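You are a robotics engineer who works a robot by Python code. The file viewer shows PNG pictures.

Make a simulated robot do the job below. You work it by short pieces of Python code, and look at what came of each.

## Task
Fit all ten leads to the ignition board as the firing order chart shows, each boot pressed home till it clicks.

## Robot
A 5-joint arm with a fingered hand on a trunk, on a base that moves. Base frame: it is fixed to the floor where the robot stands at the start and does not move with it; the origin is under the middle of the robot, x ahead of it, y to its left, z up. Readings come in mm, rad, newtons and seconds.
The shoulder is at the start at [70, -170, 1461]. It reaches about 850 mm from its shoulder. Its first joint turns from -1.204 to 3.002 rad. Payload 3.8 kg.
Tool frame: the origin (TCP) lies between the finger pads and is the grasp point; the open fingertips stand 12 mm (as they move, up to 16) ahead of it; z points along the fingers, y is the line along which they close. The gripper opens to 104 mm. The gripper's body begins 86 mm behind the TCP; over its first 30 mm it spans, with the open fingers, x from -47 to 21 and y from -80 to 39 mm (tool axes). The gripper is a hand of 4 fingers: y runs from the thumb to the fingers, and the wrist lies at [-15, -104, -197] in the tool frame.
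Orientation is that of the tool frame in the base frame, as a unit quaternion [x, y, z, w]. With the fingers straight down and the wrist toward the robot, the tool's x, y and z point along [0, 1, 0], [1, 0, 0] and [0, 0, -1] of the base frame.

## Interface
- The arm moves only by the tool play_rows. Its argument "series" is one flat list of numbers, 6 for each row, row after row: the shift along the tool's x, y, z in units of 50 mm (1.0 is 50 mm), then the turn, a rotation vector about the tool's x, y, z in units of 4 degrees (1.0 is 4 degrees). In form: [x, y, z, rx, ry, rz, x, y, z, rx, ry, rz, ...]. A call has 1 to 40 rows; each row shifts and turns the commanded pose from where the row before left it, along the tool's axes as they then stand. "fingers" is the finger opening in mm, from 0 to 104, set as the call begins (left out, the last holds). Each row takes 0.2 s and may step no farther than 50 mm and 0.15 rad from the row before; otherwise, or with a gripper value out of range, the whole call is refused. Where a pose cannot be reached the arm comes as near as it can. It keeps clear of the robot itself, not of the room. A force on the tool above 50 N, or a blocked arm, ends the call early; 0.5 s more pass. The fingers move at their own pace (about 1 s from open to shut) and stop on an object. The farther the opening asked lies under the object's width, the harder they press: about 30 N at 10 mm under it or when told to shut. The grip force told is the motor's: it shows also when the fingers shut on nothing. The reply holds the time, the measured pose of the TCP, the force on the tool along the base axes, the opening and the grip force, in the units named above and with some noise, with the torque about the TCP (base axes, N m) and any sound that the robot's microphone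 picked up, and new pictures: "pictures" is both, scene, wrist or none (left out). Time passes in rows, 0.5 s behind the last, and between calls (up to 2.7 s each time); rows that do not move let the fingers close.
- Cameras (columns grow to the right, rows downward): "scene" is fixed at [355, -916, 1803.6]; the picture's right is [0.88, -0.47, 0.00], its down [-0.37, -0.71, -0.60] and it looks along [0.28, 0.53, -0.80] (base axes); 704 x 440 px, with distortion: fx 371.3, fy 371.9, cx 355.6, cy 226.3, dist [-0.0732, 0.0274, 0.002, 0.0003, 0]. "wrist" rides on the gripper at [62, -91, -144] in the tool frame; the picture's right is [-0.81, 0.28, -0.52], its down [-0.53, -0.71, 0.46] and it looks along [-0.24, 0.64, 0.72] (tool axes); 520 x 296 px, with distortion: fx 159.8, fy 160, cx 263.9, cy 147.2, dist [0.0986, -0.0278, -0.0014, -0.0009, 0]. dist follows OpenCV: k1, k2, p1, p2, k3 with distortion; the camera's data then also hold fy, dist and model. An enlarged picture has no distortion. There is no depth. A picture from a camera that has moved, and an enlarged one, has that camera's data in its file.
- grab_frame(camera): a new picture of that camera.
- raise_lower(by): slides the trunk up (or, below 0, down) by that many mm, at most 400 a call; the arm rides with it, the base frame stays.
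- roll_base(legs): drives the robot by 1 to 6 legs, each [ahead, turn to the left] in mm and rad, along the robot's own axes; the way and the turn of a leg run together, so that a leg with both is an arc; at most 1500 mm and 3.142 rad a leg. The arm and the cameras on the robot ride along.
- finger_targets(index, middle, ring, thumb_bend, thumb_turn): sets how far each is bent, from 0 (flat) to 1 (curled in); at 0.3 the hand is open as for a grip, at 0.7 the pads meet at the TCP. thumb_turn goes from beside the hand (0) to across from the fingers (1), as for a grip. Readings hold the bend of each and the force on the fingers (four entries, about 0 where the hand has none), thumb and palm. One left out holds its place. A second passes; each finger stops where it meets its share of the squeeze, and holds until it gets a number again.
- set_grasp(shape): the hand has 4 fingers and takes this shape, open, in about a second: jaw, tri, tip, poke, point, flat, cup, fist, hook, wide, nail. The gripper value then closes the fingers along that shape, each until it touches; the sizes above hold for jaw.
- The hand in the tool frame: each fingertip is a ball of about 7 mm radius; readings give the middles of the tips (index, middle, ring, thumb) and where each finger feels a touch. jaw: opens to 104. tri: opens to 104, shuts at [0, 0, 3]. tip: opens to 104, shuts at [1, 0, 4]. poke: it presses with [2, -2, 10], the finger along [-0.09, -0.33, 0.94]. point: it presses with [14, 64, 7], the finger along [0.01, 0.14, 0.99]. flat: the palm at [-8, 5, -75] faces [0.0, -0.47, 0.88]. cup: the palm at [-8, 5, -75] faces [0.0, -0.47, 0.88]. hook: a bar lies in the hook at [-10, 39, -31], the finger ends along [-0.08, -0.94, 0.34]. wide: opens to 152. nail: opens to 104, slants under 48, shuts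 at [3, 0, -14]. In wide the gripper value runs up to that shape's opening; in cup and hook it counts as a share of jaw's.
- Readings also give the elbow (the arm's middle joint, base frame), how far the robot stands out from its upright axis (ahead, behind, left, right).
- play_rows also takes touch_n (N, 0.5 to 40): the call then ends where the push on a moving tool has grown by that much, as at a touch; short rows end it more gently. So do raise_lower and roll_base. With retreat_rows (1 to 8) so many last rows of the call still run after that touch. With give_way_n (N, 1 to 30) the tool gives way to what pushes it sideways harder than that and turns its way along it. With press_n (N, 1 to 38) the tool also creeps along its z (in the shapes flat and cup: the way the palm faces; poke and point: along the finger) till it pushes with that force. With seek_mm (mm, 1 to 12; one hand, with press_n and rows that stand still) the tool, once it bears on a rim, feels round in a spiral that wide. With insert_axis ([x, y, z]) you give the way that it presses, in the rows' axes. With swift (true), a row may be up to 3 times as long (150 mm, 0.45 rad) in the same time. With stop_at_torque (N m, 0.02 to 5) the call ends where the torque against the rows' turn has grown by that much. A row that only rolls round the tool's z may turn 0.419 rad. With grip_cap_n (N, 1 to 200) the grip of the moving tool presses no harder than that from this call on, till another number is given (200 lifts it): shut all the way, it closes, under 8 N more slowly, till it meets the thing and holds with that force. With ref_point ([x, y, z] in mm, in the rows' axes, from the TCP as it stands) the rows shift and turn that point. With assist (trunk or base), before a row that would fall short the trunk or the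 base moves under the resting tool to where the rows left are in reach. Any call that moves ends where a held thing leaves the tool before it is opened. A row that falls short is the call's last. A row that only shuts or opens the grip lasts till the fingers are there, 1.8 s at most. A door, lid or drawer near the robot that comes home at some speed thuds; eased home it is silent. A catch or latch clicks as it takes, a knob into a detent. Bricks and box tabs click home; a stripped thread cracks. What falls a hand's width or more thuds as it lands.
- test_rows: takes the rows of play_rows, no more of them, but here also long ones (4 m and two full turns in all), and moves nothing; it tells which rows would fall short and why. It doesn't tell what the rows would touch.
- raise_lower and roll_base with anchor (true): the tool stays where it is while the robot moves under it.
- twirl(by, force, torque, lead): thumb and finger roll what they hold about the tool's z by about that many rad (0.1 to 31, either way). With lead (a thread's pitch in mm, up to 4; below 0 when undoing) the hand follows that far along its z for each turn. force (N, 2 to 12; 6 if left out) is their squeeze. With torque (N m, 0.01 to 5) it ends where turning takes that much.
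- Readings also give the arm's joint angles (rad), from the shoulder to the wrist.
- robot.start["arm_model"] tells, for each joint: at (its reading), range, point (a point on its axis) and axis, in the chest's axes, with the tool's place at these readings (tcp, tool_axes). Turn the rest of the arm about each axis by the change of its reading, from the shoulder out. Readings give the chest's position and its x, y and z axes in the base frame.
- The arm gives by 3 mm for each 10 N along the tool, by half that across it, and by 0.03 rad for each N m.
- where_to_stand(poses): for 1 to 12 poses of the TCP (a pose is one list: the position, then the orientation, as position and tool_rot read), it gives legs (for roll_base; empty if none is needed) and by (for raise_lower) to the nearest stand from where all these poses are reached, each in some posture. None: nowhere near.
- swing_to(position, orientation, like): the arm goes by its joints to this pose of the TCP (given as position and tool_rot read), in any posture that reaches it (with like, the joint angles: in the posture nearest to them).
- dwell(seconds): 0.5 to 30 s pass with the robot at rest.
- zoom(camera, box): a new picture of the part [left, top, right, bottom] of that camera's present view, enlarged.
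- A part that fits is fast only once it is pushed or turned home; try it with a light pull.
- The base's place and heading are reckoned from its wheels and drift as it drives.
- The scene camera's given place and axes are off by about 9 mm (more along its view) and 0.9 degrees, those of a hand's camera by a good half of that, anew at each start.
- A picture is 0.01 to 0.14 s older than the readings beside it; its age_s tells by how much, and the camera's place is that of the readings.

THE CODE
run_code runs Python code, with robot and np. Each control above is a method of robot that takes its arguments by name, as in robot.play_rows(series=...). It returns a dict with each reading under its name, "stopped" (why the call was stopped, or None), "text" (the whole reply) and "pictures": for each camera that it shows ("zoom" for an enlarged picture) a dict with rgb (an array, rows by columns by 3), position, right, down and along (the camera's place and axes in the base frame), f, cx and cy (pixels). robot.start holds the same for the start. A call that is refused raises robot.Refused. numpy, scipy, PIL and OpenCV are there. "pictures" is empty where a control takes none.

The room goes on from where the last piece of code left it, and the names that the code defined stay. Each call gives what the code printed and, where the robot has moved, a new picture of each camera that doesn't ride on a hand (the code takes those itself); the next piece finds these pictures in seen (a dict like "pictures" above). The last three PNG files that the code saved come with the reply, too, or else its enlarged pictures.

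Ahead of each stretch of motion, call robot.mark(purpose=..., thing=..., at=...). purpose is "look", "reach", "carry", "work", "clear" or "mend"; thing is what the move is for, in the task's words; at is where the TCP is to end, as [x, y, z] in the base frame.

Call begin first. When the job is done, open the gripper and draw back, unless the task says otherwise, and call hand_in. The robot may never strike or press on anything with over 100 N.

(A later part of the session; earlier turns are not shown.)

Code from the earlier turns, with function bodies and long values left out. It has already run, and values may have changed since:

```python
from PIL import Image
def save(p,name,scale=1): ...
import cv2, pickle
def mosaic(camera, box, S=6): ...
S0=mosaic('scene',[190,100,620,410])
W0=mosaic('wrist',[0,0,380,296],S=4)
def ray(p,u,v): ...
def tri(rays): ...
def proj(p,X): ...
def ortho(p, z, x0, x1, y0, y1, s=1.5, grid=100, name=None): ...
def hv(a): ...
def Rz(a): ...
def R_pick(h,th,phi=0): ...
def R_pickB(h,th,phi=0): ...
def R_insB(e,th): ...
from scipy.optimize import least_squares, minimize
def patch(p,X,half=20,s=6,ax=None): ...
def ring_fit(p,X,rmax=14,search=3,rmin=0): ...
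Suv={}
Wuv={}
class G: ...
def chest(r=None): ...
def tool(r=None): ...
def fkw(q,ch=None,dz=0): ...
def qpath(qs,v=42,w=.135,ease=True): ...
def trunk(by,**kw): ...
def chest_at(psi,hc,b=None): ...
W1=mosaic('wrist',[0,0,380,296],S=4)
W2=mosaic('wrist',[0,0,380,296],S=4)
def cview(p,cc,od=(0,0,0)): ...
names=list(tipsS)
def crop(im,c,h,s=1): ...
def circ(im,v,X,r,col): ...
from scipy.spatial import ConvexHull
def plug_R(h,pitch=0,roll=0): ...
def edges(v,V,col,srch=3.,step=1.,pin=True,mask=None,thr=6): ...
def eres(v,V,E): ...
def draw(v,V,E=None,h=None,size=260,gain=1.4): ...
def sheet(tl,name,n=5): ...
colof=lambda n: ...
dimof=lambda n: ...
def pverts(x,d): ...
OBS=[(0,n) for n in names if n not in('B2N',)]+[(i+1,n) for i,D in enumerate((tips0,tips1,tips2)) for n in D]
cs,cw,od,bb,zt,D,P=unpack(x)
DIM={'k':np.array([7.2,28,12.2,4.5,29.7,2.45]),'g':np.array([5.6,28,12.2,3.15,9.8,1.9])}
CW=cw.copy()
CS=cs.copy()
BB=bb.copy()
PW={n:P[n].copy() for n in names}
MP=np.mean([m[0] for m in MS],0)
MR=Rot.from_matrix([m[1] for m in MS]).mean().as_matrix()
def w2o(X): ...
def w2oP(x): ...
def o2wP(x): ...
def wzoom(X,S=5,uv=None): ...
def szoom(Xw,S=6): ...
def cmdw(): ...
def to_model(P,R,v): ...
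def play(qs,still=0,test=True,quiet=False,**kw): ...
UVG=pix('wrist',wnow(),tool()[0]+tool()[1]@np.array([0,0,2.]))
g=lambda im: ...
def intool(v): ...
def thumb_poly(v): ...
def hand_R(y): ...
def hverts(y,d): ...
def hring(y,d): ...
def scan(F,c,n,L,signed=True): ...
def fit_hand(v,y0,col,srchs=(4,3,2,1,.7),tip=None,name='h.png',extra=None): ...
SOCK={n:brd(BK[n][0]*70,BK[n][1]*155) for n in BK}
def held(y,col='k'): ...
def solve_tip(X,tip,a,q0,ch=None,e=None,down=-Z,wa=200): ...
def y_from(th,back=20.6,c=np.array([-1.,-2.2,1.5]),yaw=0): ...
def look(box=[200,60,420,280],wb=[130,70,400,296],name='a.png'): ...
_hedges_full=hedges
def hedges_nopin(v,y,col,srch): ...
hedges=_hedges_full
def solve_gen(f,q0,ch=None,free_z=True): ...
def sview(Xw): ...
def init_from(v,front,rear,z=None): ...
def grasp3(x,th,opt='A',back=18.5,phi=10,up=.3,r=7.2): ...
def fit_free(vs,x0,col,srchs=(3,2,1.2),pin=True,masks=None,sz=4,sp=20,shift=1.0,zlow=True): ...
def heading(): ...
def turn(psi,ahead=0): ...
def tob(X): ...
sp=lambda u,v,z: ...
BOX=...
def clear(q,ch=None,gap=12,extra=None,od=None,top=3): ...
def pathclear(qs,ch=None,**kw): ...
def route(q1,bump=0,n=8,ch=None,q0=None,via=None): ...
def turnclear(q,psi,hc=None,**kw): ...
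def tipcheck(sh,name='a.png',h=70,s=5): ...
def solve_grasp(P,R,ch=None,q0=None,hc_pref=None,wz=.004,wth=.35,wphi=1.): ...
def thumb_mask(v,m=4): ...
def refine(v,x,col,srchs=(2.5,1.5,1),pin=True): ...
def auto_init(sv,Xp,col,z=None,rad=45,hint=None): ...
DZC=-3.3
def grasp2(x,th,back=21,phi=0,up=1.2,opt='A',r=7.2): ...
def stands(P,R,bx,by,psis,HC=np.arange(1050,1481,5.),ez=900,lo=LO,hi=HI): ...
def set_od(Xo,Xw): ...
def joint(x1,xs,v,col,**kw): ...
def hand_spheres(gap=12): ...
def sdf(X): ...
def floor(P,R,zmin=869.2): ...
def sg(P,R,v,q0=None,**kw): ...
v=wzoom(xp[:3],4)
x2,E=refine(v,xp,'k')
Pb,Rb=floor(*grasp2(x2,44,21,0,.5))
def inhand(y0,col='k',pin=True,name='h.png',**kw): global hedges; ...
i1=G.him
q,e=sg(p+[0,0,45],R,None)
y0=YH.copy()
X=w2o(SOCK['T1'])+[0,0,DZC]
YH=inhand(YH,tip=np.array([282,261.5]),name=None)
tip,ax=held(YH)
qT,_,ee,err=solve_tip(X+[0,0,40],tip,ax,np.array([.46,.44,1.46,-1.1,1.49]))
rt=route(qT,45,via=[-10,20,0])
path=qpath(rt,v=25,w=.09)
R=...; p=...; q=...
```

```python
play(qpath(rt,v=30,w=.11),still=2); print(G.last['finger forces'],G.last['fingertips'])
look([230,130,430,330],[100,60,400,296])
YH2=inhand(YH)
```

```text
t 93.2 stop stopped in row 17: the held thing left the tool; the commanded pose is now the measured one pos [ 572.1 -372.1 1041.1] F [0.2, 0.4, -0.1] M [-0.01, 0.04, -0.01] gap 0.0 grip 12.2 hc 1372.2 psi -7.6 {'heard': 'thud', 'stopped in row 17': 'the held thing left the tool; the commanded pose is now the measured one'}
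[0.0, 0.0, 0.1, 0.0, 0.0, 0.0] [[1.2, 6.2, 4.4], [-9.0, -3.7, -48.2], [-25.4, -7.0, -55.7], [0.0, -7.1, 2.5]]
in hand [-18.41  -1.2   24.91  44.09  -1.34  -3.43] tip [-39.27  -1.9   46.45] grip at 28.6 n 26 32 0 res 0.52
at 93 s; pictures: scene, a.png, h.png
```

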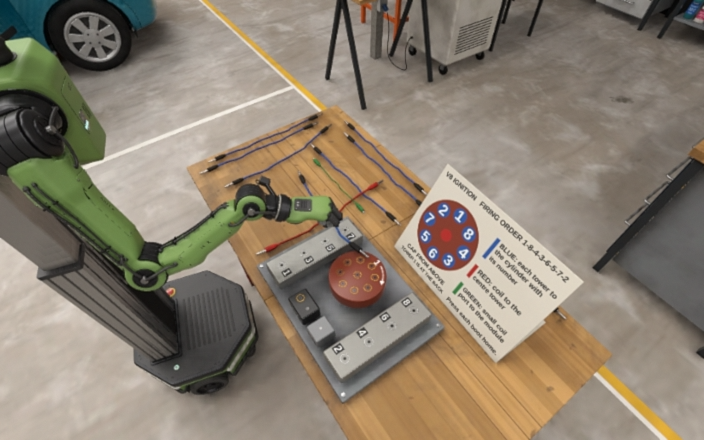

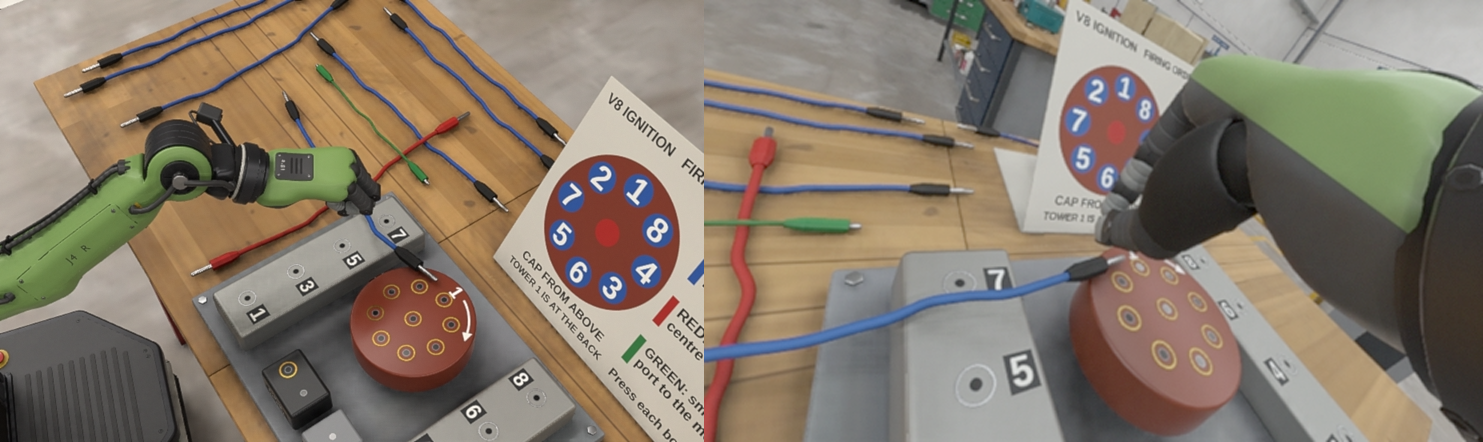

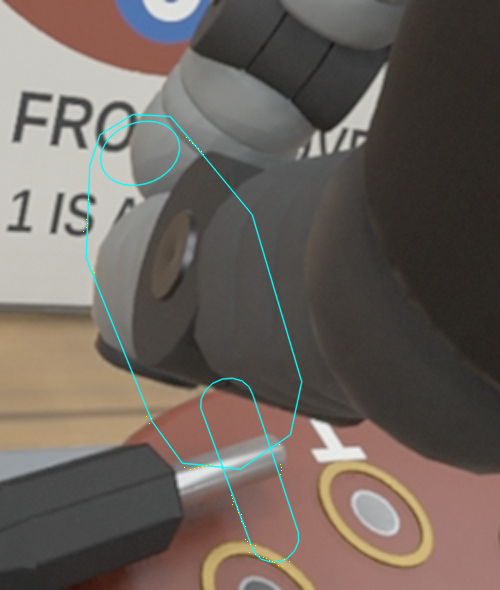

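```python
robot.mark(purpose='look',thing='dropped boot on the cap',at=[572,-372,1041])
W3=mosaic('wrist',[120,130,400,296],S=5); W3['r']=G.last; W3['cache']={}
w3=cview(W3,CW,G.od); tl=[]; W3uv={}
for n in ['c5','c7','T1','T2','T7','T5','T6','T3','T4','T8','C']:
    uv,Y,s=ring_fit(w3,SOCK[n],search=8); print(n,(Y-SOCK[n])[:2],round(s)); tl.append(patch(w3,Y,16,4)); W3uv[n]=uv
sheet(tl,'a.png',11); save(W3,'w.png',.7)
```

```text
c5 [ 4.44 -3.41] 18155
c7 [ 4.82 -3.85] 9218
T1 [ 3.99 -4.48] 6647
T2 [ 4.07 -4.25] 8739
T7 [ 3.9  -3.85] 11456
T5 [ 3.66 -3.61] 13420
T6 [ 3.43 -3.61] 11493
T3 [ 3.35 -3.92] 7852
T4 [ 3.47 -4.36] 6432
T8 [ 3.82 -4.67] 5528
C [ 3.7  -4.09] 8794
at 93 s; pictures: a.png, w.png
```

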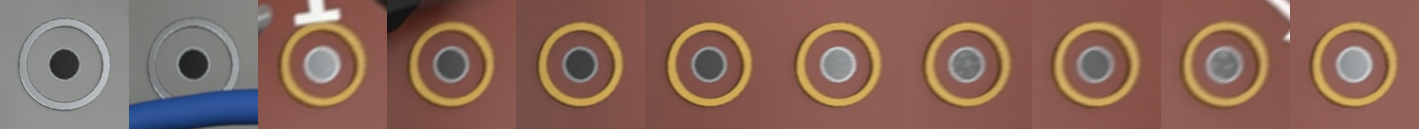

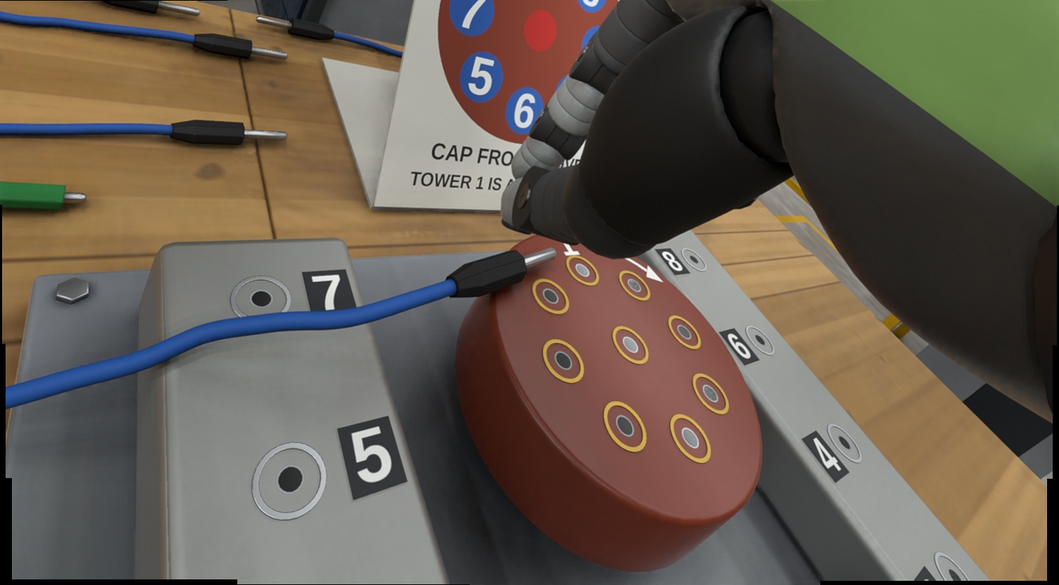

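```python
for n in ['c4','c6','c8']:
    uv,Y,s=ring_fit(w3,SOCK[n]+[3.8,-5,0],search=4); print(n,(Y-SOCK[n])[:2],round(s)); W3uv[n]=uv
del W3uv['c7']
LOC={n:np.r_[tob(SOCK[n])[:2].round(3),round(SOCK[n][2]-BB[2])+60] for n in SOCK}
def sockw(n,b): return np.array([b[0],b[1],b[2]])+Rz(b[3]/1000)@LOC[n]
names2=[n for n in names if n!='B2N']; OB2=[(i,n,E) for (i,n),E in zip(OBS,_EEBA if '_EEBA' in globals() else [None]*len(OBS)) if n!='B2N']
VW=[cview(S0,CS),cview(W0,CW),cview(W1,CW,od),cview(W2,CW,od)]
OB2=[(i,n,edges(VW[i],pverts(PW[n],dimof(n)),colof(n),srch=1.2,pin=False,step=2)) for i,n,_ in OB2]
def up2(x): return x[:6],x[6:12],x[12:15],x[15:18],x[18:22],x[22:46].reshape(4,6),dict(zip(names2,x[46:].reshape(-1,6)))
def res2(x,zc):
    cs,cw,o1,o3,b,nz,P=up2(x); V=[cview(S0,cs),cview(W0,cw+nz[0]),cview(W1,cw+nz[1],o1),cview(W2,cw+nz[2],o1),cview(W3,cw+nz[3],o3)]
    r=[cs/[5,5,8,9,9,9],cw/[3,3,4.5,5,5,5],o1/[4,4,15],o3/[6,6,15],(nz/[.6,.6,.6,1,1,1]).ravel(),[(b[2]-860)/zc]]
    for vi,D in ((0,Suv),(1,Wuv),(4,W3uv)):
        r+=[(proj(V[vi],sockw(n,b))-D[n])/.3 for n in D]
    X={}
    for n in names2: X[n]=pverts(P[n],dimof(n)); r.append([(P[n][2]-b[2]-dimof(n)[0])/.6,P[n][4]/2,P[n][5]/6])
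    for i,n,E in OB2:
        e=eres(V[i],X[n],E); r.append(np.sign(e)*np.sqrt(np.log1p(e**2))/1.2)
    return np.concatenate(r)
x0=np.r_[CS,CW,od,G.od+[-3.8,4,0],BB[0],BB[1],863,BB[3],np.zeros(24),np.concatenate([PW[n] for n in names2])]
for zc in (50,.7):
    s=least_squares(res2,x0,args=(zc,),x_scale='jac',max_nfev=25); print(zc,s.cost); cs,cw,o1,o3,b,nz,P=up2(s.x); sd=np.sqrt(np.diag(np.linalg.pinv(s.jac.T@s.jac)))
    print(' cs',cs,'\n cw',cw,sd[6:12],'\n o1',o1,'o3',o3,'b',b,sd[20],'\n',nz.round(1).tolist(), np.abs(s.fun[43:43+2*(len(Suv)+len(Wuv)+len(W3uv))]).max())
```

```text
c4 [ 2.56 -3.9 ] 3980
c6 [ 2.99 -4.78] 3230
c8 [ 3.55 -5.66] 2614
50 55.614587362699424
 cs [-3.9   3.6   7.53  9.76 -4.15 -0.6 ] 
 cw [ 1.53  4.56  4.49  0.1  11.14  7.79] [0.98 0.89 1.57 1.03 0.98 0.98] 
 o1 [  1.29   0.98 -10.7 ] o3 [-0.99  0.29 10.45] b [ 540.49 -486.7   864.1   127.05] 1.1669229536997927 
 [[0.1, -0.0, -0.0, 1.0, 0.2, 0.5], [-0.1, 0.1, -0.2, -0.2, 0.0, 0.4], [0.2, 0.0, 0.2, 0.0, 0.5, 0.1], [-0.0, 0.1, 0.0, -0.8, -0.2, -0.7]] 0.8781340637877596
0.7 60.125348617737444
 cs [-2.83  4.61 10.62  9.9  -4.43 -1.16] 
 cw [-0.18  5.02  7.43  0.64 10.89  7.32] [0.8  0.87 1.23 1.02 0.98 0.97] 
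 o1 [  1.1    0.7  -11.05] o3 [-2.34  1.18 10.48] b [ 541.81 -486.1   861.08  127.69] 0.600329414080143 
 [[0.1, -0.1, -0.1, 1.0, 0.2, 0.5], [0.5, 0.2, 0.0, -0.2, 0.3, -0.0], [-0.3, -0.5, -0.1, 0.4, 0.5, 0.3], [-0.4, 0.6, 0.3, -1.1, -0.5, -0.4]] 0.92154423042075
at 93 s; pictures: none, as the robot has not moved
```

```python
s=least_squares(res2,s.x,args=(1.8,),x_scale='jac',max_nfev=25); cs,cw,o1,o3,b,nz,P=up2(s.x); print(cs,cw,o3,b)
CS=cs.copy(); CW=cw.copy(); G.od=o3.copy(); ZT=b[2]; BB=np.r_[b[0],b[1],b[2]+60,b[3],70,155]; Bm=Rz(BB[3]/1000); SOCK={n:sockw(n,b) for n in LOC}; PW.update({n:P[n].copy() for n in P})
SC=cview(S0,CS); CT=cview(dict(position=MP,right=MR[:,0],down=MR[:,1],along=MR[:,2],f=1,cx=0,cy=0),CW); TH0=proj(CT,np.array([.3,-14.5,2.7]))
BOX['table'][1][2]=ZT; DZC=0
TIPOFF=np.array([0,0,-4.]); tl=[]
for w in (W1,W2,W3):
    vt=intool(w); row=[]
    for i in (0,3):
        X=np.array(w['r']['fingertips'][i]); c=proj(vt,X); h=int(60*w['f']/640); sc=330/(2*h); big=crop(g(w['rgb']),c,h,sc)[:330,:330]; v2=dict(vt); v2.update(f=vt['f']*sc,cx=(vt['cx']-(int(c[0])-h)+.5)*sc-.5,cy=(vt['cy']-(int(c[1])-h)+.5)*sc-.5)
        circ(big,v2,X,6.5,(255,0,0)); circ(big,v2,X+TIPOFF,6.5,(0,255,0)); tl.append(cv2.resize(big,(260,260)))
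sheet(tl,'a.png',6)
```

```text
[-3.47  4.01  8.78  9.81 -4.27 -0.83] [ 0.84  4.75  5.67  0.32 11.04  7.6 ] [-1.54  0.65 10.47] [ 541.02 -486.46  862.88  127.31]
at 93 s; pictures: a.png
```

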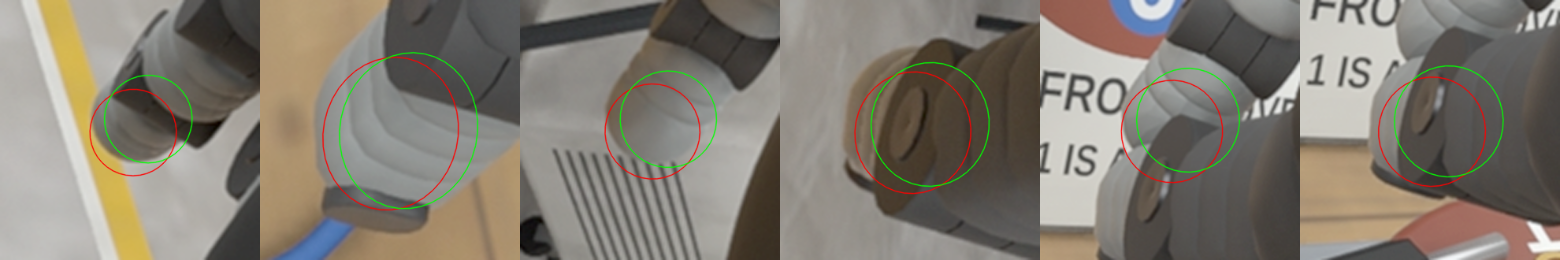

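```python
w3=cview(W3,CW); w3['r']=W3['r']; w3['cache']={}
svw=szoom(np.array([625,-425,955.])); x0,sc=auto_init(svw,np.array([625,-430,955.]),'k',z=955,hint=-70); print(x0,sc)
f0=tri([ray(cview(W3,CW,G.od),522/.7,265/.7),ray(svw,*proj(svw,x0[:3]))]); r0=tri([ray(cview(W3,CW,G.od),452/.7,286/.7),ray(svw,*proj(svw,x0[:3]-40*hv(x0[3])))]); print(f0,r0)
dd=f0[0]-r0[0]; x0=w2oP(np.r_[f0[0],np.degrees(np.arctan2(dd[1],dd[0])),-np.degrees(np.arcsin(dd[2]/np.linalg.norm(dd))),0])
sv=sview(f0[0]); xp,sh,st=fit_free([w3,sv],x0,'k',shift=.7,zlow=False,sz=10,srchs=(4,3,2,1.2)); print(xp,sh,st)
sheet([draw(sv,pverts(xp,DIM['k'])+sh,size=400,h=90),draw(w3,pverts(xp,DIM['k']),size=400,h=130)],'a.png')
def grasp2(x,th,back=19,phi=0,up=.5,opt='A',r=7.2):
    A=plug_R(x[3],x[4],0); Rp=A@Rz(np.radians(x[3])).T; R=Rp@(R_pick(x[3],th,phi) if opt=='A' else R_pickB(x[3],th,-phi))
    return x[:3]-back*A[:,0]+up*A[:,2]-R@np.array([.4,-.7,3.2]),R
for th,ph in ((42,0),(42,15),(42,-15),(42,30)):
    P_,R_=grasp2(xp,th,phi=ph); q,e=sg(P_,R_,None); print(th,ph,q,e,clear(q,gap=26))
```

```text
[ 620.5 -426.5  955.   -68.     0.     0. ] 0.9
(array([ 619.99, -427.58,  957.01]), [0.136130792845018, 0.13613079284506766]) (array([ 607.37, -387.74,  953.86]), [1.5618010574939387, 1.5618010574938352])
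[ 617.19 -430.74  956.28  -71.7    -1.25   -5.71] [-0.37 -0.26 -0.21] (233, 0.34)
42 0 [ 0.41  0.23  1.37 -0.86 -0.7 ] [-0.  -0.   0.   0.8  7.3  1. ] [(2.4, 'thtip', 'cap'), (9.2, 'thIP', 'cap'), (16.8, 'idxtip', 'cap')]
42 15 [ 0.3   0.26  1.41 -0.59 -0.53] [-0.  -0.   0.   0.9  6.1 -0. ] [(-2.1, 'thtip', 'cap'), (1.3, 'thIP', 'cap'), (16.6, 'thMCP', 'cap')]
42 -15 [ 0.54  0.21  1.26 -1.09 -0.84] [-0.  -0.   0.   0.9 11.1  2.7] [(6.7, 'thtip', 'cap'), (15.6, 'idxtip', 'cap'), (16.7, 'thIP', 'cap')]
42 30 [ 0.24  0.29  1.38 -0.33 -0.34] [ 0.  -0.   0.   1.7  8.1 -1.8] [(-6.1, 'thtip', 'cap'), (-5.8, 'thIP', 'cap'), (7.2, 'thMCP', 'cap')]
at 93 s; pictures: a.png
```

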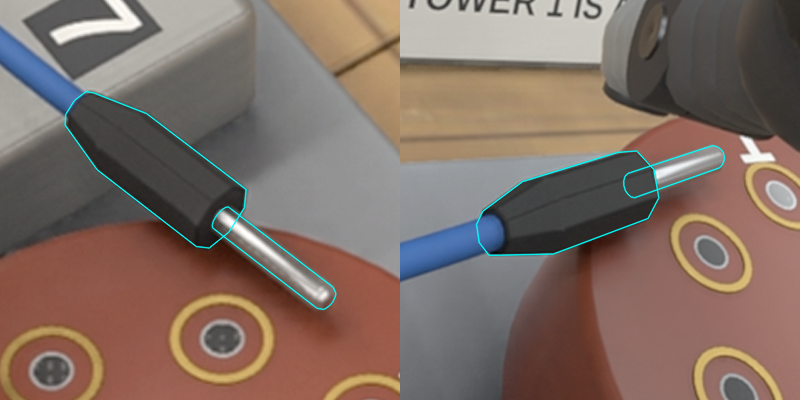

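```python
DIM['k'][4:]=[29.8,2.55]; DIM['g'][4:]=[9.9,1.95]
P_,R_=grasp2(xp,42)
for psi in (heading(),0,8,16):
  for hc in (1250,1310,1372,1430):
    ch=chest_at(psi,hc); q,dz,e=solve_grasp(P_,R_,ch,np.array([.41,.23,1.37,-.86,-.7]),hc_pref=hc,wz=30,wth=.6,wphi=.8); print(round(psi),hc,q,e[3:],np.abs(e[:3]).max())
```

```text
-8 1250 [ 0.51  0.26  1.64 -1.2  -0.74] [0.5 4.4 0.8] 0.0
-8 1310 [ 0.44  0.25  1.53 -1.04 -0.71] [0.7 5.8 0.9] 0.0
-8 1372 [ 0.41  0.23  1.38 -0.86 -0.7 ] [0.8 7.3 1. ] 0.0
-8 1430 [ 0.41  0.22  1.18 -0.68 -0.69] [0.9 8.6 1.2] 0.0
0 1250 [ 0.38  0.46  1.74 -1.2  -0.58] [0.  0.3 0. ] 0.0
0 1310 [ 0.32  0.44  1.62 -1.05 -0.55] [0.3 2.9 0.1] 0.0
0 1372 [ 0.3   0.4   1.46 -0.89 -0.53] [0.5 5.4 0.1] 0.0
0 1430 [ 0.3   0.37  1.28 -0.71 -0.53] [0.7 7.6 0.1] 0.0
8 1250 [ 0.19  0.71  1.82 -1.17 -0.32] [-0.3 -3.8  0.4] 0.0
8 1310 [ 0.15  0.66  1.7  -1.04 -0.3 ] [ 0.   0.1 -0. ] 0.0
8 1372 [ 0.14  0.6   1.54 -0.89 -0.3 ] [ 0.2  3.6 -0.5] 0.0
8 1430 [ 0.16  0.54  1.35 -0.73 -0.32] [ 0.4  6.5 -0.8] 0.0
16 1250 [-0.12  1.06  1.89 -1.13  0.15] [-0.2 -6.3  2. ] 0.0
16 1310 [-0.1   0.94  1.76 -1.01  0.08] [-0.1 -1.6  0.5] 0.0
16 1372 [-0.07  0.83  1.6  -0.88  0.01] [ 0.1  2.5 -0.7] 0.0
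16 1430 [-0.02  0.73  1.41 -0.74 -0.05] [ 0.3  5.9 -1.5] 0.0
at 93 s; pictures: none, as the robot has not moved
```

```python
xw=o2wP(xp); robot.mark(purpose='reach',thing='blue lead for tower 1, boot on the cap',at=[float(a) for a in P_])
h0=heading(); turn(7); G.od[2]-=(heading()-h0)*.3; G.gain=1.015
xn=w2oP(xw); P_,R_=grasp2(xn,42); q,dz,e=solve_grasp(P_,R_,None,np.array([.15,.66,1.7,-1.04,-.3]),hc_pref=1310,wz=.02,wth=.6,wphi=.8); print(q,dz,e)
path=qpath(route(q,5)); print(pathclear(path,gap=26)); assert -90<dz<-45
play(path,fingers=26)
def board_fix(v,ns,search=7,name=None,upd=True):
    """v: wrist view in the odometry frame -> shift of the board; updates the odometry correction"""
    D=[];tl=[];S=[]
    for n in ns:
        X=w2o(SOCK[n]); u=proj(v,X)
        if not(20<u[0]<v['rgb'].shape[1]-20 and 20<u[1]<v['rgb'].shape[0]-20): continue
        uv,Y,s=ring_fit(v,X,rmax=6 if n in('coilS','mod') else 13,search=search); D.append(Y-X); S.append((n,(Y-X)[:2].round(1).tolist(),round(s))); tl.append(patch(v,Y,16,3))
    print(S); D=np.array(D); w=np.array([s[2] for s in S]); ok=w>.3*w.max(); m=np.median(D[ok],0); ok&=np.linalg.norm(D-m,axis=1)<1.2; m=np.average(D[ok],0,w[ok])
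    if name: sheet(tl,name,12)
    if upd: Xw=np.mean([SOCK[s[0]] for s,o in zip(S,ok) if o],0); set_od(w2o(Xw)+m,Xw)
    return m,int(ok.sum())
v=wzoom(xn[:3],3); print(board_fix(v,['T1','T2','T7','T5','C','T6','c7','c5']),G.od)
xn=w2oP(xw); v=wzoom(xn[:3],4); x2,E=refine(v,xn,'k'); print(xn,x2,len(E))
sheet([draw(v,pverts(x2,DIM['k']),size=450,h=170)],'a.png')
```

```text
t 94.6 stop None pos [ 648.5 -217.5 1041. ] F [0.3, 0.3, 0.1] M [0.04, 0.03, -0.02] gap 0.0 grip 30.3 hc 1371.7 psi 7.0 
   turn asked 14.32 got 14.59
[ 0.19  0.63  1.71 -1.06 -0.34] -68.67505968347149 [-0.  -0.   0.   0.   0.1 -0. ]
(71.3, 'thtip', 'cap', 9)
t 97.8 stop None pos [ 613.6 -408.4 1028.8] F [0.2, 0.2, -0.3] M [-0.02, 0.01, 0.02] gap 27.6 grip 0.0 hc 1372.0 psi 6.9 
[('T1', [6.1, 0.9], 3011), ('T2', [-5.7, 3.1], 4429), ('T7', [-5.1, 3.1], 7290)]
(array([-5.31,  3.09,  0.  ]), 2) [ 3.49 -2.81  6.78]
[ 613.78 -424.97  956.28  -71.49   -1.25   -5.71] [ 613.73 -426.06  955.18  -70.94   -0.9    -7.4 ] 181
at 98 s; pictures: scene, a.png
```

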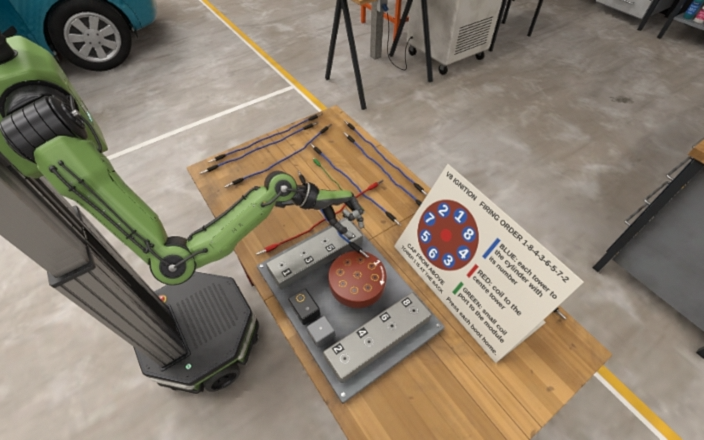

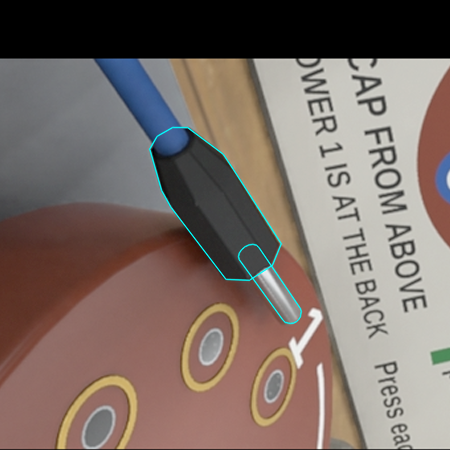

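```python
def approach(x,v,col,th=42,back=19,phi=0,up=.3,zmin=869.2,opt='A',stop=13,hc_pref=None,wz=.02):
    """from a hover: trim the arm, lower the trunk, measure again close up; returns the refined plug and view"""
    P,R=floor(*grasp2(x,th,back,phi,up,opt),zmin); q,dz,e=solve_grasp(*to_model(P,R,v),hc_pref=hc_pref or chest()[0][2]+P[2]-tool()[0][2],wz=wz,wth=.6,wphi=.8)
    print('approach dq',q-G.q,'dz %.1f'%dz,e); assert np.abs(e[:3]).max()<.5 and np.abs(e[3:]).max()<6 and dz<-stop-5
    play(qpath([q]),quiet=True); trunk(dz+stop)
    v=wzoom(x[:3],4); x2,E=refine(v,x,col); print('close view',x2,len(E)); G.aim=draw(v,pverts(x2,DIM['g' if col=='g' else 'k']),size=400,h=150)
    return x2,v
def grip(x,v,col,th=42,back=19,phi=0,up=.3,zmin=869.2,opt='A',**kw):
    P,R=floor(*grasp2(x,th,back,phi,up,opt),zmin); q,e=sg(P,R,v); print('grip',P,e); assert np.abs(e[:3]).max()<.5
    r=play(qpath([q],v=7),touch_n=4)
    if r['stopped']: return r
    r=play([],still=3,fingers=0,**kw); print(r['finger forces'],r['fingertips']); return r
x3,v=approach(x2,v,'k')
assert np.linalg.norm(x3[:3]-x2[:3])<3
grip(x3,v,'k')
YH=inhand(y_from(42,19,np.array([.4,-1,3])),pin=False)
Image.fromarray(np.hstack([cv2.resize(G.aim,(590,590)),G.him])).save('h.png')
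```

```text
approach dq [-0.02  0.    0.01  0.    0.01] dz -64.8 [ 0.   0.  -0.  -0.  -0.1  0. ]
t 99.6 stop None pos [ 608.8 -405.3  972.4] F [0.0, 1.0, 0.3] M [-0.01, 0.03, 0.01] gap 27.6 grip 0.2 hc 1321.1 psi 6.9 
close view [ 615.29 -426.96  954.51  -71.02   -0.26   -6.67] 105
grip [ 609.08 -406.76  957.15] [-0.  -0.   0.   0.   0.3 -0. ]
t 100.9 stop None pos [ 609.7 -405.2  956.5] F [0.0, 0.3, 0.0] M [0.03, 0.02, 0.03] gap 27.6 grip 0.1 hc 1321.1 psi 6.9 
t 102.8 stop None pos [ 609.4 -406.1  957.8] F [-0.7, -0.1, 0.5] M [0.0, 0.02, 0.04] gap 8.9 grip 29.8 hc 1321.1 psi 6.9 {'mean force': [0.12, 0.11, 0.41], 'touch': [[1.7, 5.9, 3.9], None, None, [1.5, -8.1, 2.8]]}
[26.3, 0.1, 0.0, 0.0, 26.4, 0.0] [[0.5, 8.8, 2.8], [-8.6, -3.6, -55.4], [-25.4, -6.9, -63.5], [0.5, -13.0, 2.2]]
in hand [-14.31  -4.64  16.47  53.19  -7.22  -1.08] tip [-37.98  -8.39  34.18] grip at 20.4 n 90 0 6 res 0.23
at 103 s; pictures: scene, h.png
```

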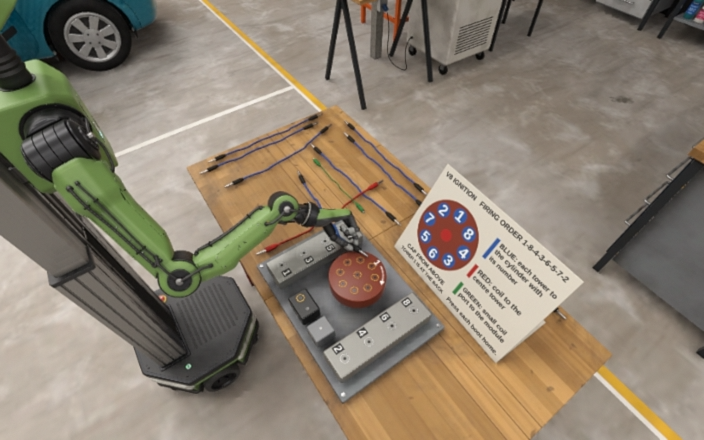

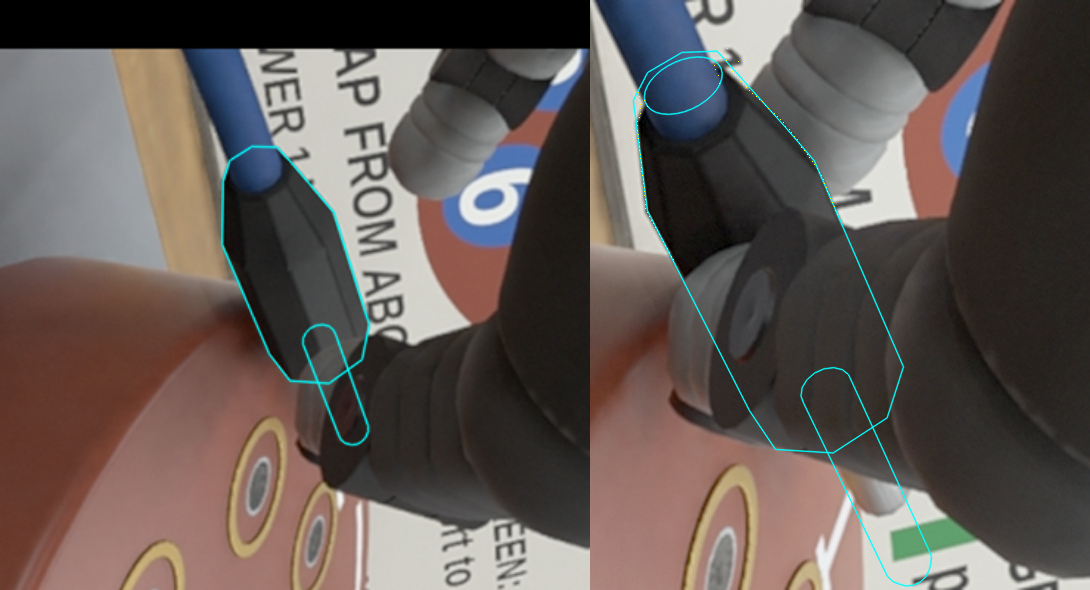

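```python
def ring_edges(v,y,d,srch):
    I=cv2.GaussianBlur(v['rgb'].astype(np.float32),(0,0),.7); F=-255*(I[...,2]-I[...,0])/(I[...,2]+I[...,0]+15); ppm=v['f']/160
    q=proj(v,hverts(y,d)); qr=proj(v,hring(y,d)); fw=q[:8].mean(0)-qr.mean(0); fw/=np.linalg.norm(fw); hr=ConvexHull(qr).vertices; R3=[]
    for i,j in zip(hr,np.roll(hr,-1)):
        e=qr[j]-qr[i]; n=np.array([e[1],-e[0]])/np.linalg.norm(e)
        if n@fw<.3: continue
        ss,pts,gr=scan(F,(qr[i]+qr[j])/2,n,srch*ppm)
        if ss is None: continue
        b=np.argmax(gr)
        if gr[b]>6 and 0<b<len(ss)-1: R3.append([i,j,*pts[b],ppm])
    return np.array(R3).reshape(-1,5)
def find_tip(v,y,d,rad=26,sig=18):
    a=hand_R(y)[:,0]; X=y[:3]+a*(d[4]-d[5]); c0=proj(v,X); u=c0-proj(v,X-5*a); u/=np.linalg.norm(u); n=np.array([u[1],-u[0]]); rho=d[5]*v['f']/((X-v['position'])@v['along'])*1.03
    C=np.sqrt(cv2.GaussianBlur(v['rgb'].astype(np.float32),(0,0),.8)+5)*16; gx=np.gradient(C,axis=1); gy=np.gradient(C,axis=0)
    an=np.radians(np.linspace(-90,90,19)); N=np.outer(np.cos(an),u)+np.outer(np.sin(an),n); O=N*rho
    gg=np.arange(-rad,rad+.1,.5); A,B=np.meshgrid(gg,gg); S=[]
    rm=lambda F,o:cv2.remap(F,(c0[0]+A+o[0]).astype(np.float32),(c0[1]+B+o[1]).astype(np.float32),cv2.INTER_LINEAR)
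    for o,m in zip(O,N):
        x,y_=rm(gx,o),rm(gy,o); S.append(np.sqrt(np.maximum(np.linalg.norm(x*m[0]+y_*m[1],axis=-1)-.7*np.linalg.norm(x*m[1]-y_*m[0],axis=-1),0)))
    S=np.array(S); th3=np.stack([S[:6].mean(0),S[6:13].mean(0),S[13:].mean(0)]); sc=.5*th3.mean(0)+.5*th3.min(0)
    inside=rm(cv2.GaussianBlur(v['rgb'].astype(np.float32),(0,0),2),u*rho*.45); sc*=(inside.max(-1)>55)*(inside.min(-1)>.42*inside.max(-1))
    w=sc*np.exp(-.25*(A**2+B**2)/sig**2); i=np.unravel_index(w.argmax(),w.shape); return c0+[A[i],B[i]],float(sc[i])
def fit_hand(v,y0,col,tip='auto',name='h.png',srchs=(3.5,2.5,1.5),sth=8,syaw=3,quiet=False):
    v=intool(v); d=DIM['g' if col=='g' else 'k']; y0=np.array(y0,float); y=y0.copy(); ft=np.array(v['r']['fingertips']); mid=(ft[0]+ft[3])/2; tp=thumb_poly(v)
    mk=lambda c:cv2.pointPolygonTest(tp,(float(c[0]),float(c[1])),True)>-5
    T=None; ts=0
    for it,srch in enumerate(list(srchs)+[1,.7]):
        if it==len(srchs) and tip is not None: T,ts=find_tip(v,y,d) if isinstance(tip,str) else (np.array(tip,float),9)
        E=edges(v,hverts(y,d),col,srch=srch,step=.4,pin=False,mask=mk,thr=3); R3=ring_edges(v,y,d,srch) if col=='k' else np.zeros((0,5))
        f=lambda y:np.r_[eres(v,hverts(y,d),E)/1.5,eres(v,hring(y,d),R3)*1.3]
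        def gg(y):
            r=f(y); fs=srch*1.2; a=hand_R(y)[:,0]; c=y[:3]+a*((mid-y[:3])@a)
            o=[np.sign(r)*fs*np.sqrt(np.log1p((r/fs)**2)),[(c[1]-mid[1])/.15,y[5]/10,(y[4]-y0[4])/syaw*2,(y[3]-y0[3])/sth*2,np.linalg.norm((c-mid)[[0,2]])/4]]
            if T is not None and ts>1.2: o.append((proj(v,y[:3]+a*(d[4]-d[5]))-T)/.3)
            return np.concatenate(o)
        y=least_squares(gg,y).x
    a=hand_R(y)[:,0]; r=f(y); c=y[:3]+a*((mid-y[:3])@a); n=np.array([a[2],0,-a[0]]); G.hq=dict(n=len(E),ring=len(R3),res=float(np.median(abs(r))),ts=ts,back=float(-(mid-y[:3])@a),off=float((c-mid)@n))
    if not quiet: print('in hand',y,'tip',y[:3]+a*d[4],{a:round(b,2) for a,b in G.hq.items()})
    im=cv2.resize(g(v['rgb']),None,fx=2,fy=2,interpolation=cv2.INTER_CUBIC); q=proj(v,hverts(y,d))*2+.5
    for b in (q[:24],q[24:],proj(v,hring(y,d))*2+.5): cv2.polylines(im,[(b[ConvexHull(b).vertices]*16).astype(np.int32)],True,(0,255,255),1,cv2.LINE_AA,4)
    G.him=im[:,300:800]
    if name: Image.fromarray(G.him).save(name)
    return y
def inhand(y0,col='k',**kw):
    G.vh=wzoom(None,6,UVG+[2,6]); return fit_hand(G.vh,y0,col,**kw)
YH=inhand(y_from(43,19.5,np.array([.4,-2,2.5])))
```

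```text
in hand [-12.83  -1.93  17.41  47.9    0.89   0.95] tip [-34.93  -1.46  37.39] {'n': 82, 'ring': 13, 'res': 0.34, 'ts': 2.93, 'back': 19.89, 'off': 2.13}
at 103 s; pictures: h.png
```

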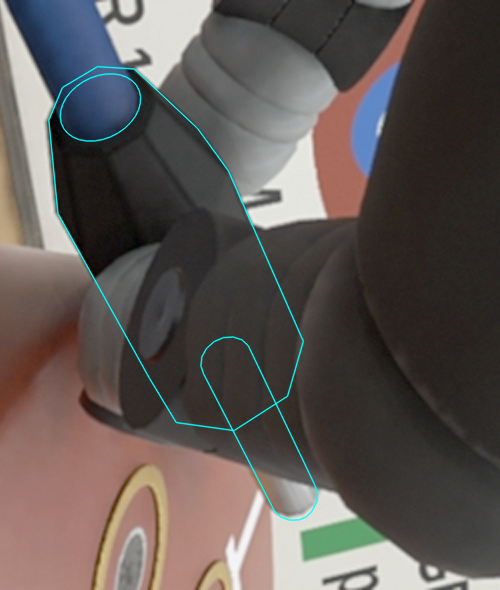

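```python
robot.mark(purpose='carry',thing='blue lead, first boot to tower 1',at=[float(a) for a in SOCK['T1']+[0,0,20]])
tip,ax=held(YH); X=w2o(SOCK['T1'])
qT,_,ee,err=solve_tip(X+[0,0,30],tip,ax,np.array([.18,.8,1.58,-1.2,2.06])); print(qT,ee,err)
p,R=cmdw(); q1,_=sg(p+[0,0,22],R,None)
rt=[q1]+route(qT,18,q0=q1); path=qpath(rt,v=22,w=.11); print(len(path),pathclear(path[3:],extra=tip))
assert err<.1 and pathclear(path[3:],extra=tip)[0]>12
r=play(path,still=1); print(G.last['finger forces'],G.last['fingertips'])
YH=inhand(YH)
look([250,150,420,320],[150,100,380,296])
```

```text
[ 0.17  0.84  1.68 -1.29  2.15] -3.2591326405873375 8.18430021531924e-06
25 (29.4, 'pin', 'cap', 21)
t 107.0 stop stopped in row 19: the held thing left the tool; the commanded pose is now the measured one pos [ 612.4 -457.3 1027.4] F [0.0, -0.3, -0.7] M [0.01, -0.01, 0.03] gap 0.1 grip 4.3 hc 1321.2 psi 6.9 {'heard': 'thud', 'stopped in row 19': 'the held thing left the tool; the commanded pose is now the measured one'}
[0.1, 0.0, 0.0, 0.0, 0.0, 0.1] [[0.9, 6.2, 4.4], [-8.6, -4.7, -46.6], [-25.1, -7.5, -56.2], [-0.3, -8.0, 3.3]]
in hand [-15.66   0.08  16.91  49.59   2.7   -5.05] tip [-38.32   1.49  36.2 ] {'n': 7, 'ring': 0, 'res': 0.74, 'ts': 4.06, 'back': 20.64, 'off': -0.4}
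at 107 s; pictures: scene, h.png, a.png
```

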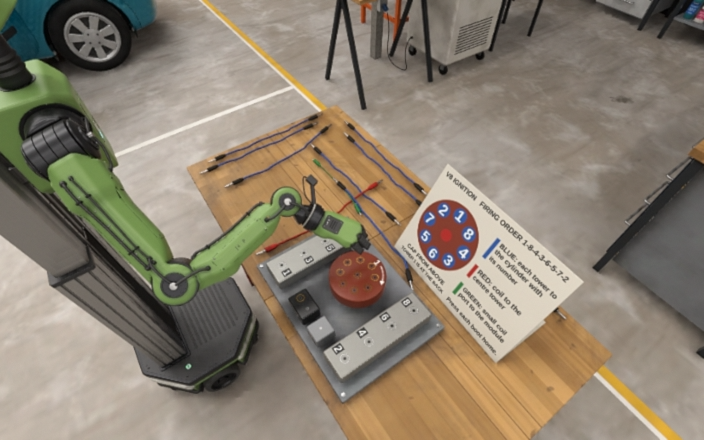

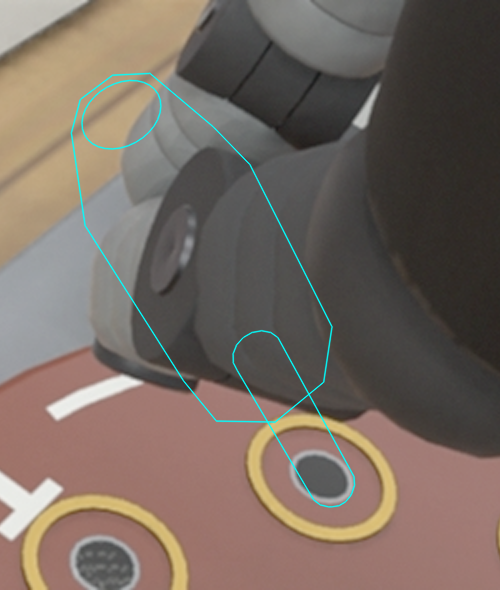

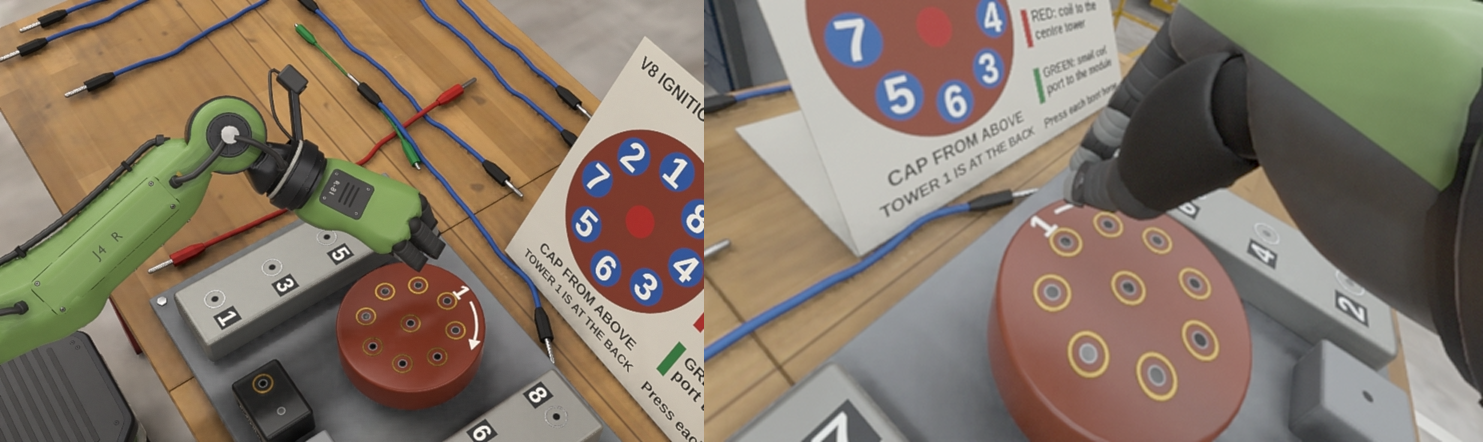

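```python
def topmap(name='top.png',box=[185,100,480,350],ext=(280,1050,-800,380),s=1.1):
    M=cview(mosaic('scene',box,S=3),CS); G.M=M; M['cache']={}
    return ortho(M,ZT+5,*ext,s=s,name=name)
topmap()
```

```text
at 107 s; pictures: top.png
```

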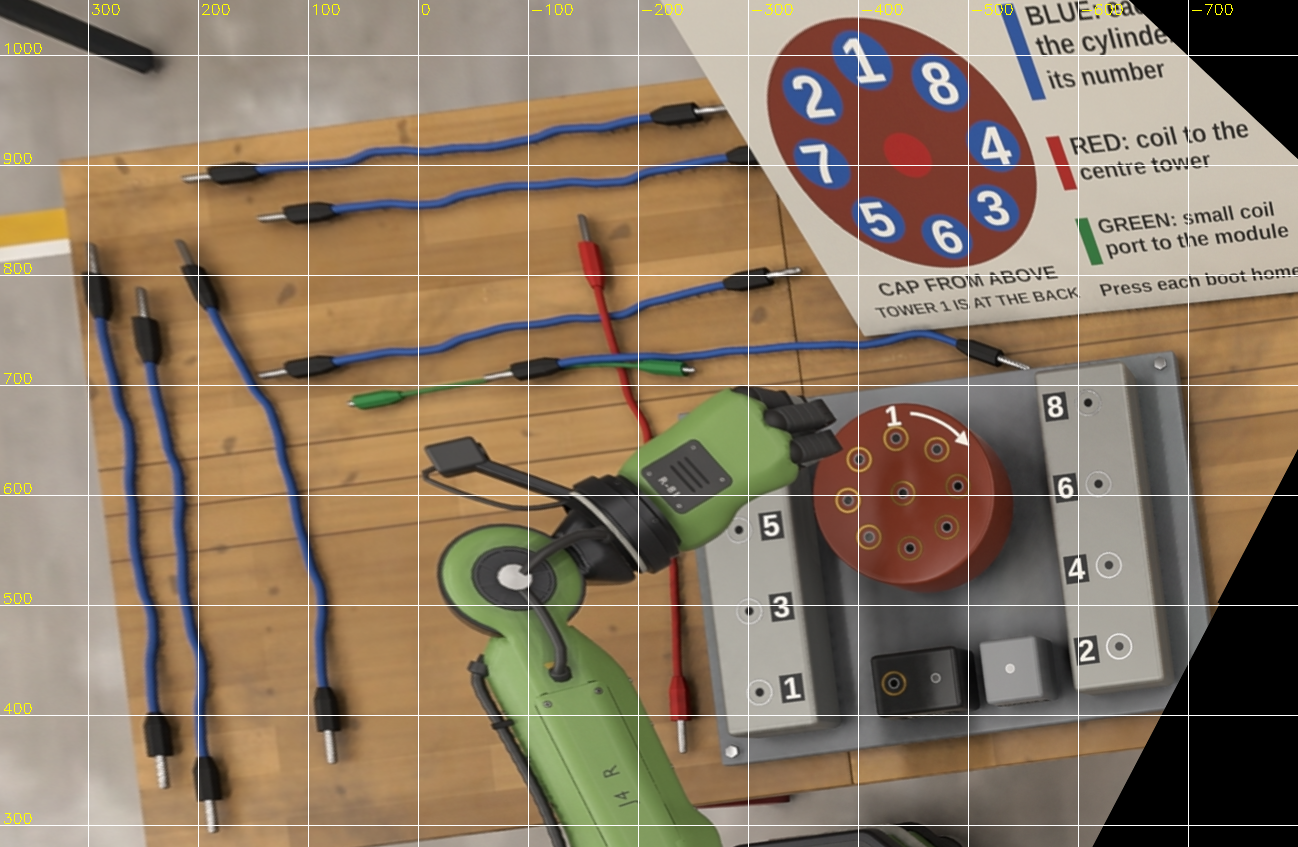

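```python
def floor(P,R,zmin=869.0):
    z=(P+R@np.array([0,0,3.5]))[2]; return P+[0,0,max(0,zmin-z)],R
def lst(sl,b,n=9,**kw):
    for s in sl[::max(1,len(sl)//n)]: print('   psi %d hc %.0f'%s[:2],s[2],s[3].round(),clear(s[2],chest_at(s[0],s[1],b),od=np.zeros(3),top=8,**kw)[2:4])
for b in ((0,0),(60,-40)):
    for opt,th in (('B',52),('A',45)):
        print(b,opt); lst(stands(*floor(*grasp2(PW['B3F'],th,up=-2.5,opt=opt)),*b,np.arange(30,110,3),ez=1000),b,gap=26)
for e in (-10,10,30):
    print('T1 B',e); lst(stands(SOCK['T1']+[0,0,19],R_insB(e,52),0,0,np.arange(-20,70,4),ez=1000),(0,0))
```

```text
(0, 0) B
   psi 75 hc 1227 [ 0.23  0.93  1.21 -1.61  2.51] [ 464.   26. 1035.] [(8.2, 'thIP', 'table'), (9.2, 'idxDIP', 'table')]
   psi 78 hc 1281 [ 0.17  0.9   1.07 -1.47  2.6 ] [ 454.   41. 1079.] [(8.2, 'thIP', 'table'), (9.2, 'idxDIP', 'table')]
   psi 81 hc 1320 [ 0.14  0.88  0.92 -1.35  2.66] [ 447.   60. 1111.] [(8.2, 'thIP', 'table'), (9.2, 'idxDIP', 'table')]
   psi 84 hc 1350 [ 0.13  0.87  0.77 -1.23  2.71] [ 440.   81. 1138.] [(8.2, 'thIP', 'table'), (9.2, 'idxDIP', 'table')]
   psi 87 hc 1373 [ 0.13  0.86  0.62 -1.12  2.74] [ 435.  102. 1160.] [(8.2, 'thIP', 'table'), (9.2, 'idxDIP', 'table')]
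   psi 90 hc 1388 [ 0.16  0.86  0.45 -1.01  2.76] [ 429.  127. 1175.] [(8.2, 'thIP', 'table'), (9.2, 'idxDIP', 'table')]
(0, 0) A
   psi 60 hc 1071 [-0.58  1.9   1.37  0.25  0.84] [ 502. -111. 1147.] [(4.2, 'idxDIP', 'table'), (7.0, 'thIP', 'table')]
   psi 63 hc 1116 [-0.6   1.78  1.34  0.23  0.74] [ 507. -109. 1157.] [(4.2, 'idxDIP', 'table'), (7.0, 'thIP', 'table')]
   psi 66 hc 1155 [-0.6   1.66  1.3   0.23  0.66] [ 509. -105. 1163.] [(4.3, 'idxDIP', 'table'), (7.0, 'thIP', 'table')]
   psi 72 hc 1225 [-0.59  1.45  1.17  0.27  0.5 ] [ 509.  -80. 1192.] [(4.3, 'idxDIP', 'table'), (7.0, 'thIP', 'table')]
   psi 75 hc 1256 [-0.57  1.35  1.09  0.31  0.44] [ 498.  -76. 1179.] [(4.3, 'idxDIP', 'table'), (7.0, 'thIP', 'table')]
   psi 78 hc 1284 [-0.55  1.27  0.98  0.37  0.38] [ 493.  -61. 1188.] [(4.3, 'idxDIP', 'table'), (7.0, 'thIP', 'table')]
   psi 81 hc 1309 [-0.52  1.19  0.86  0.43  0.33] [ 486.  -44. 1190.] [(4.3, 'idxDIP', 'table'), (7.0, 'thIP', 'table')]
   psi 84 hc 1329 [-0.48  1.13  0.73  0.51  0.29] [ 479.  -24. 1192.] [(4.3, 'idxDIP', 'table'), (7.0, 'thIP', 'table')]
   psi 87 hc 1344 [-0.45  1.08  0.59  0.59  0.26] [ 471.   -2. 1192.] [(4.3, 'idxDIP', 'table'), (7.0, 'thIP', 'table')]
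   psi 90 hc 1353 [-0.41  1.04  0.44  0.69  0.24] [ 464.   23. 1188.] [(4.4, 'idxDIP', 'table'), (7.1, 'thIP', 'table')]
(60, -40) B
   psi 78 hc 1233 [ 0.15  0.89  1.39 -1.78  2.62] [ 513.   -3. 1028.] [(8.2, 'thIP', 'table'), (9.2, 'idxDIP', 'table')]
   psi 81 hc 1290 [ 0.08  0.87  1.25 -1.64  2.71] [ 503.    7. 1075.] [(8.2, 'thIP', 'table'), (9.2, 'idxDIP', 'table')]
   psi 84 hc 1333 [ 0.04  0.84  1.11 -1.52  2.78] [ 493.   23. 1110.] [(8.2, 'thIP', 'table'), (9.2, 'idxDIP', 'table')]
   psi 87 hc 1367 [ 0.03  0.82  0.97 -1.4   2.83] [ 484.   42. 1139.] [(8.2, 'thIP', 'table'), (9.2, 'idxDIP', 'table')]
(60, -40) A
   psi 60 hc 1087 [-0.58  1.94  1.62 -0.    0.88] [ 561. -144. 1173.] [(4.2, 'idxDIP', 'table'), (7.0, 'thIP', 'table')]
   psi 63 hc 1130 [-0.6   1.8   1.6  -0.03  0.77] [ 567. -149. 1174.] [(4.2, 'idxDIP', 'table'), (7.0, 'thIP', 'table')]
   psi 66 hc 1169 [-0.6   1.67  1.56 -0.03  0.66] [ 565. -155. 1163.] [(4.4, 'idxDIP', 'table'), (7.1, 'thIP', 'table')]
   psi 72 hc 1244 [-0.58  1.41  1.43  0.01  0.47] [ 564. -129. 1195.] [(4.3, 'idxDIP', 'table'), (7.1, 'thIP', 'table')]
   psi 75 hc 1281 [-0.56  1.29  1.34  0.06  0.37] [ 551. -124. 1187.] [(4.3, 'idxDIP', 'table'), (7.0, 'thIP', 'table')]
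   psi 78 hc 1317 [-0.53  1.18  1.22  0.12  0.29] [ 541. -110. 1194.] [(4.3, 'idxDIP', 'table'), (7.0, 'thIP', 'table')]
   psi 81 hc 1351 [-0.48  1.09  1.08  0.2   0.21] [ 528.  -92. 1198.] [(4.3, 'idxDIP', 'table'), (7.0, 'thIP', 'table')]
   psi 84 hc 1381 [-0.43  1.    0.92  0.3   0.15] [ 516.  -68. 1205.] [(4.3, 'idxDIP', 'table'), (7.0, 'thIP', 'table')]
   psi 87 hc 1406 [-0.38  0.94  0.75  0.4   0.11] [ 505.  -41. 1210.] [(4.3, 'idxDIP', 'table'), (7.0, 'thIP', 'table')]
   psi 90 hc 1423 [-0.33  0.9   0.56  0.51  0.08] [ 496.  -14. 1216.] [(4.3, 'idxDIP', 'table'), (7.0, 'thIP', 'table')]
T1 B -10
   psi 8 hc 1114 [-0.45  1.84  1.24  0.73  0.5 ] [ 203. -473. 1183.] [(13.6, 'idxDIP', 'cap'), (16.3, 'thIP', 'cap')]
   psi 12 hc 1198 [-0.51  1.67  1.2   0.7   0.35] [ 211. -474. 1208.] [(13.6, 'idxDIP', 'cap'), (16.3, 'thIP', 'cap')]
   psi 20 hc 1297 [-0.56  1.43  1.01  0.77  0.17] [ 240. -451. 1246.] [(13.7, 'idxDIP', 'cap'), (16.4, 'thIP', 'cap')]
   psi 24 hc 1332 [-0.56  1.33  0.89  0.83  0.11] [ 252. -435. 1250.] [(13.6, 'idxDIP', 'cap'), (16.4, 'thIP', 'cap')]
   psi 28 hc 1358 [-0.55  1.25  0.76  0.91  0.07] [ 266. -417. 1256.] [(13.6, 'idxDIP', 'cap'), (16.4, 'thIP', 'cap')]
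   psi 32 hc 1377 [-0.52  1.18  0.6   1.    0.03] [ 282. -395. 1254.] [(13.7, 'idxDIP', 'cap'), (16.4, 'thIP', 'cap')]
   psi 36 hc 1387 [-0.5   1.13  0.43  1.11  0.02] [ 300. -372. 1248.] [(13.7, 'idxDIP', 'cap'), (16.5, 'thIP', 'cap')]
T1 B 10
   psi 20 hc 1156 [-0.55  1.66  0.72  1.36  0.23] [ 277. -439. 1167.] [(13.6, 'idxDIP', 'cap'), (16.3, 'thIP', 'cap')]
   psi 28 hc 1224 [-0.6   1.48  0.51  1.45  0.11] [ 310. -411. 1192.] [(13.9, 'idxDIP', 'cap'), (16.6, 'thIP', 'cap')]
T1 B 30
at 107 s; pictures: none, as the robot has not moved
```

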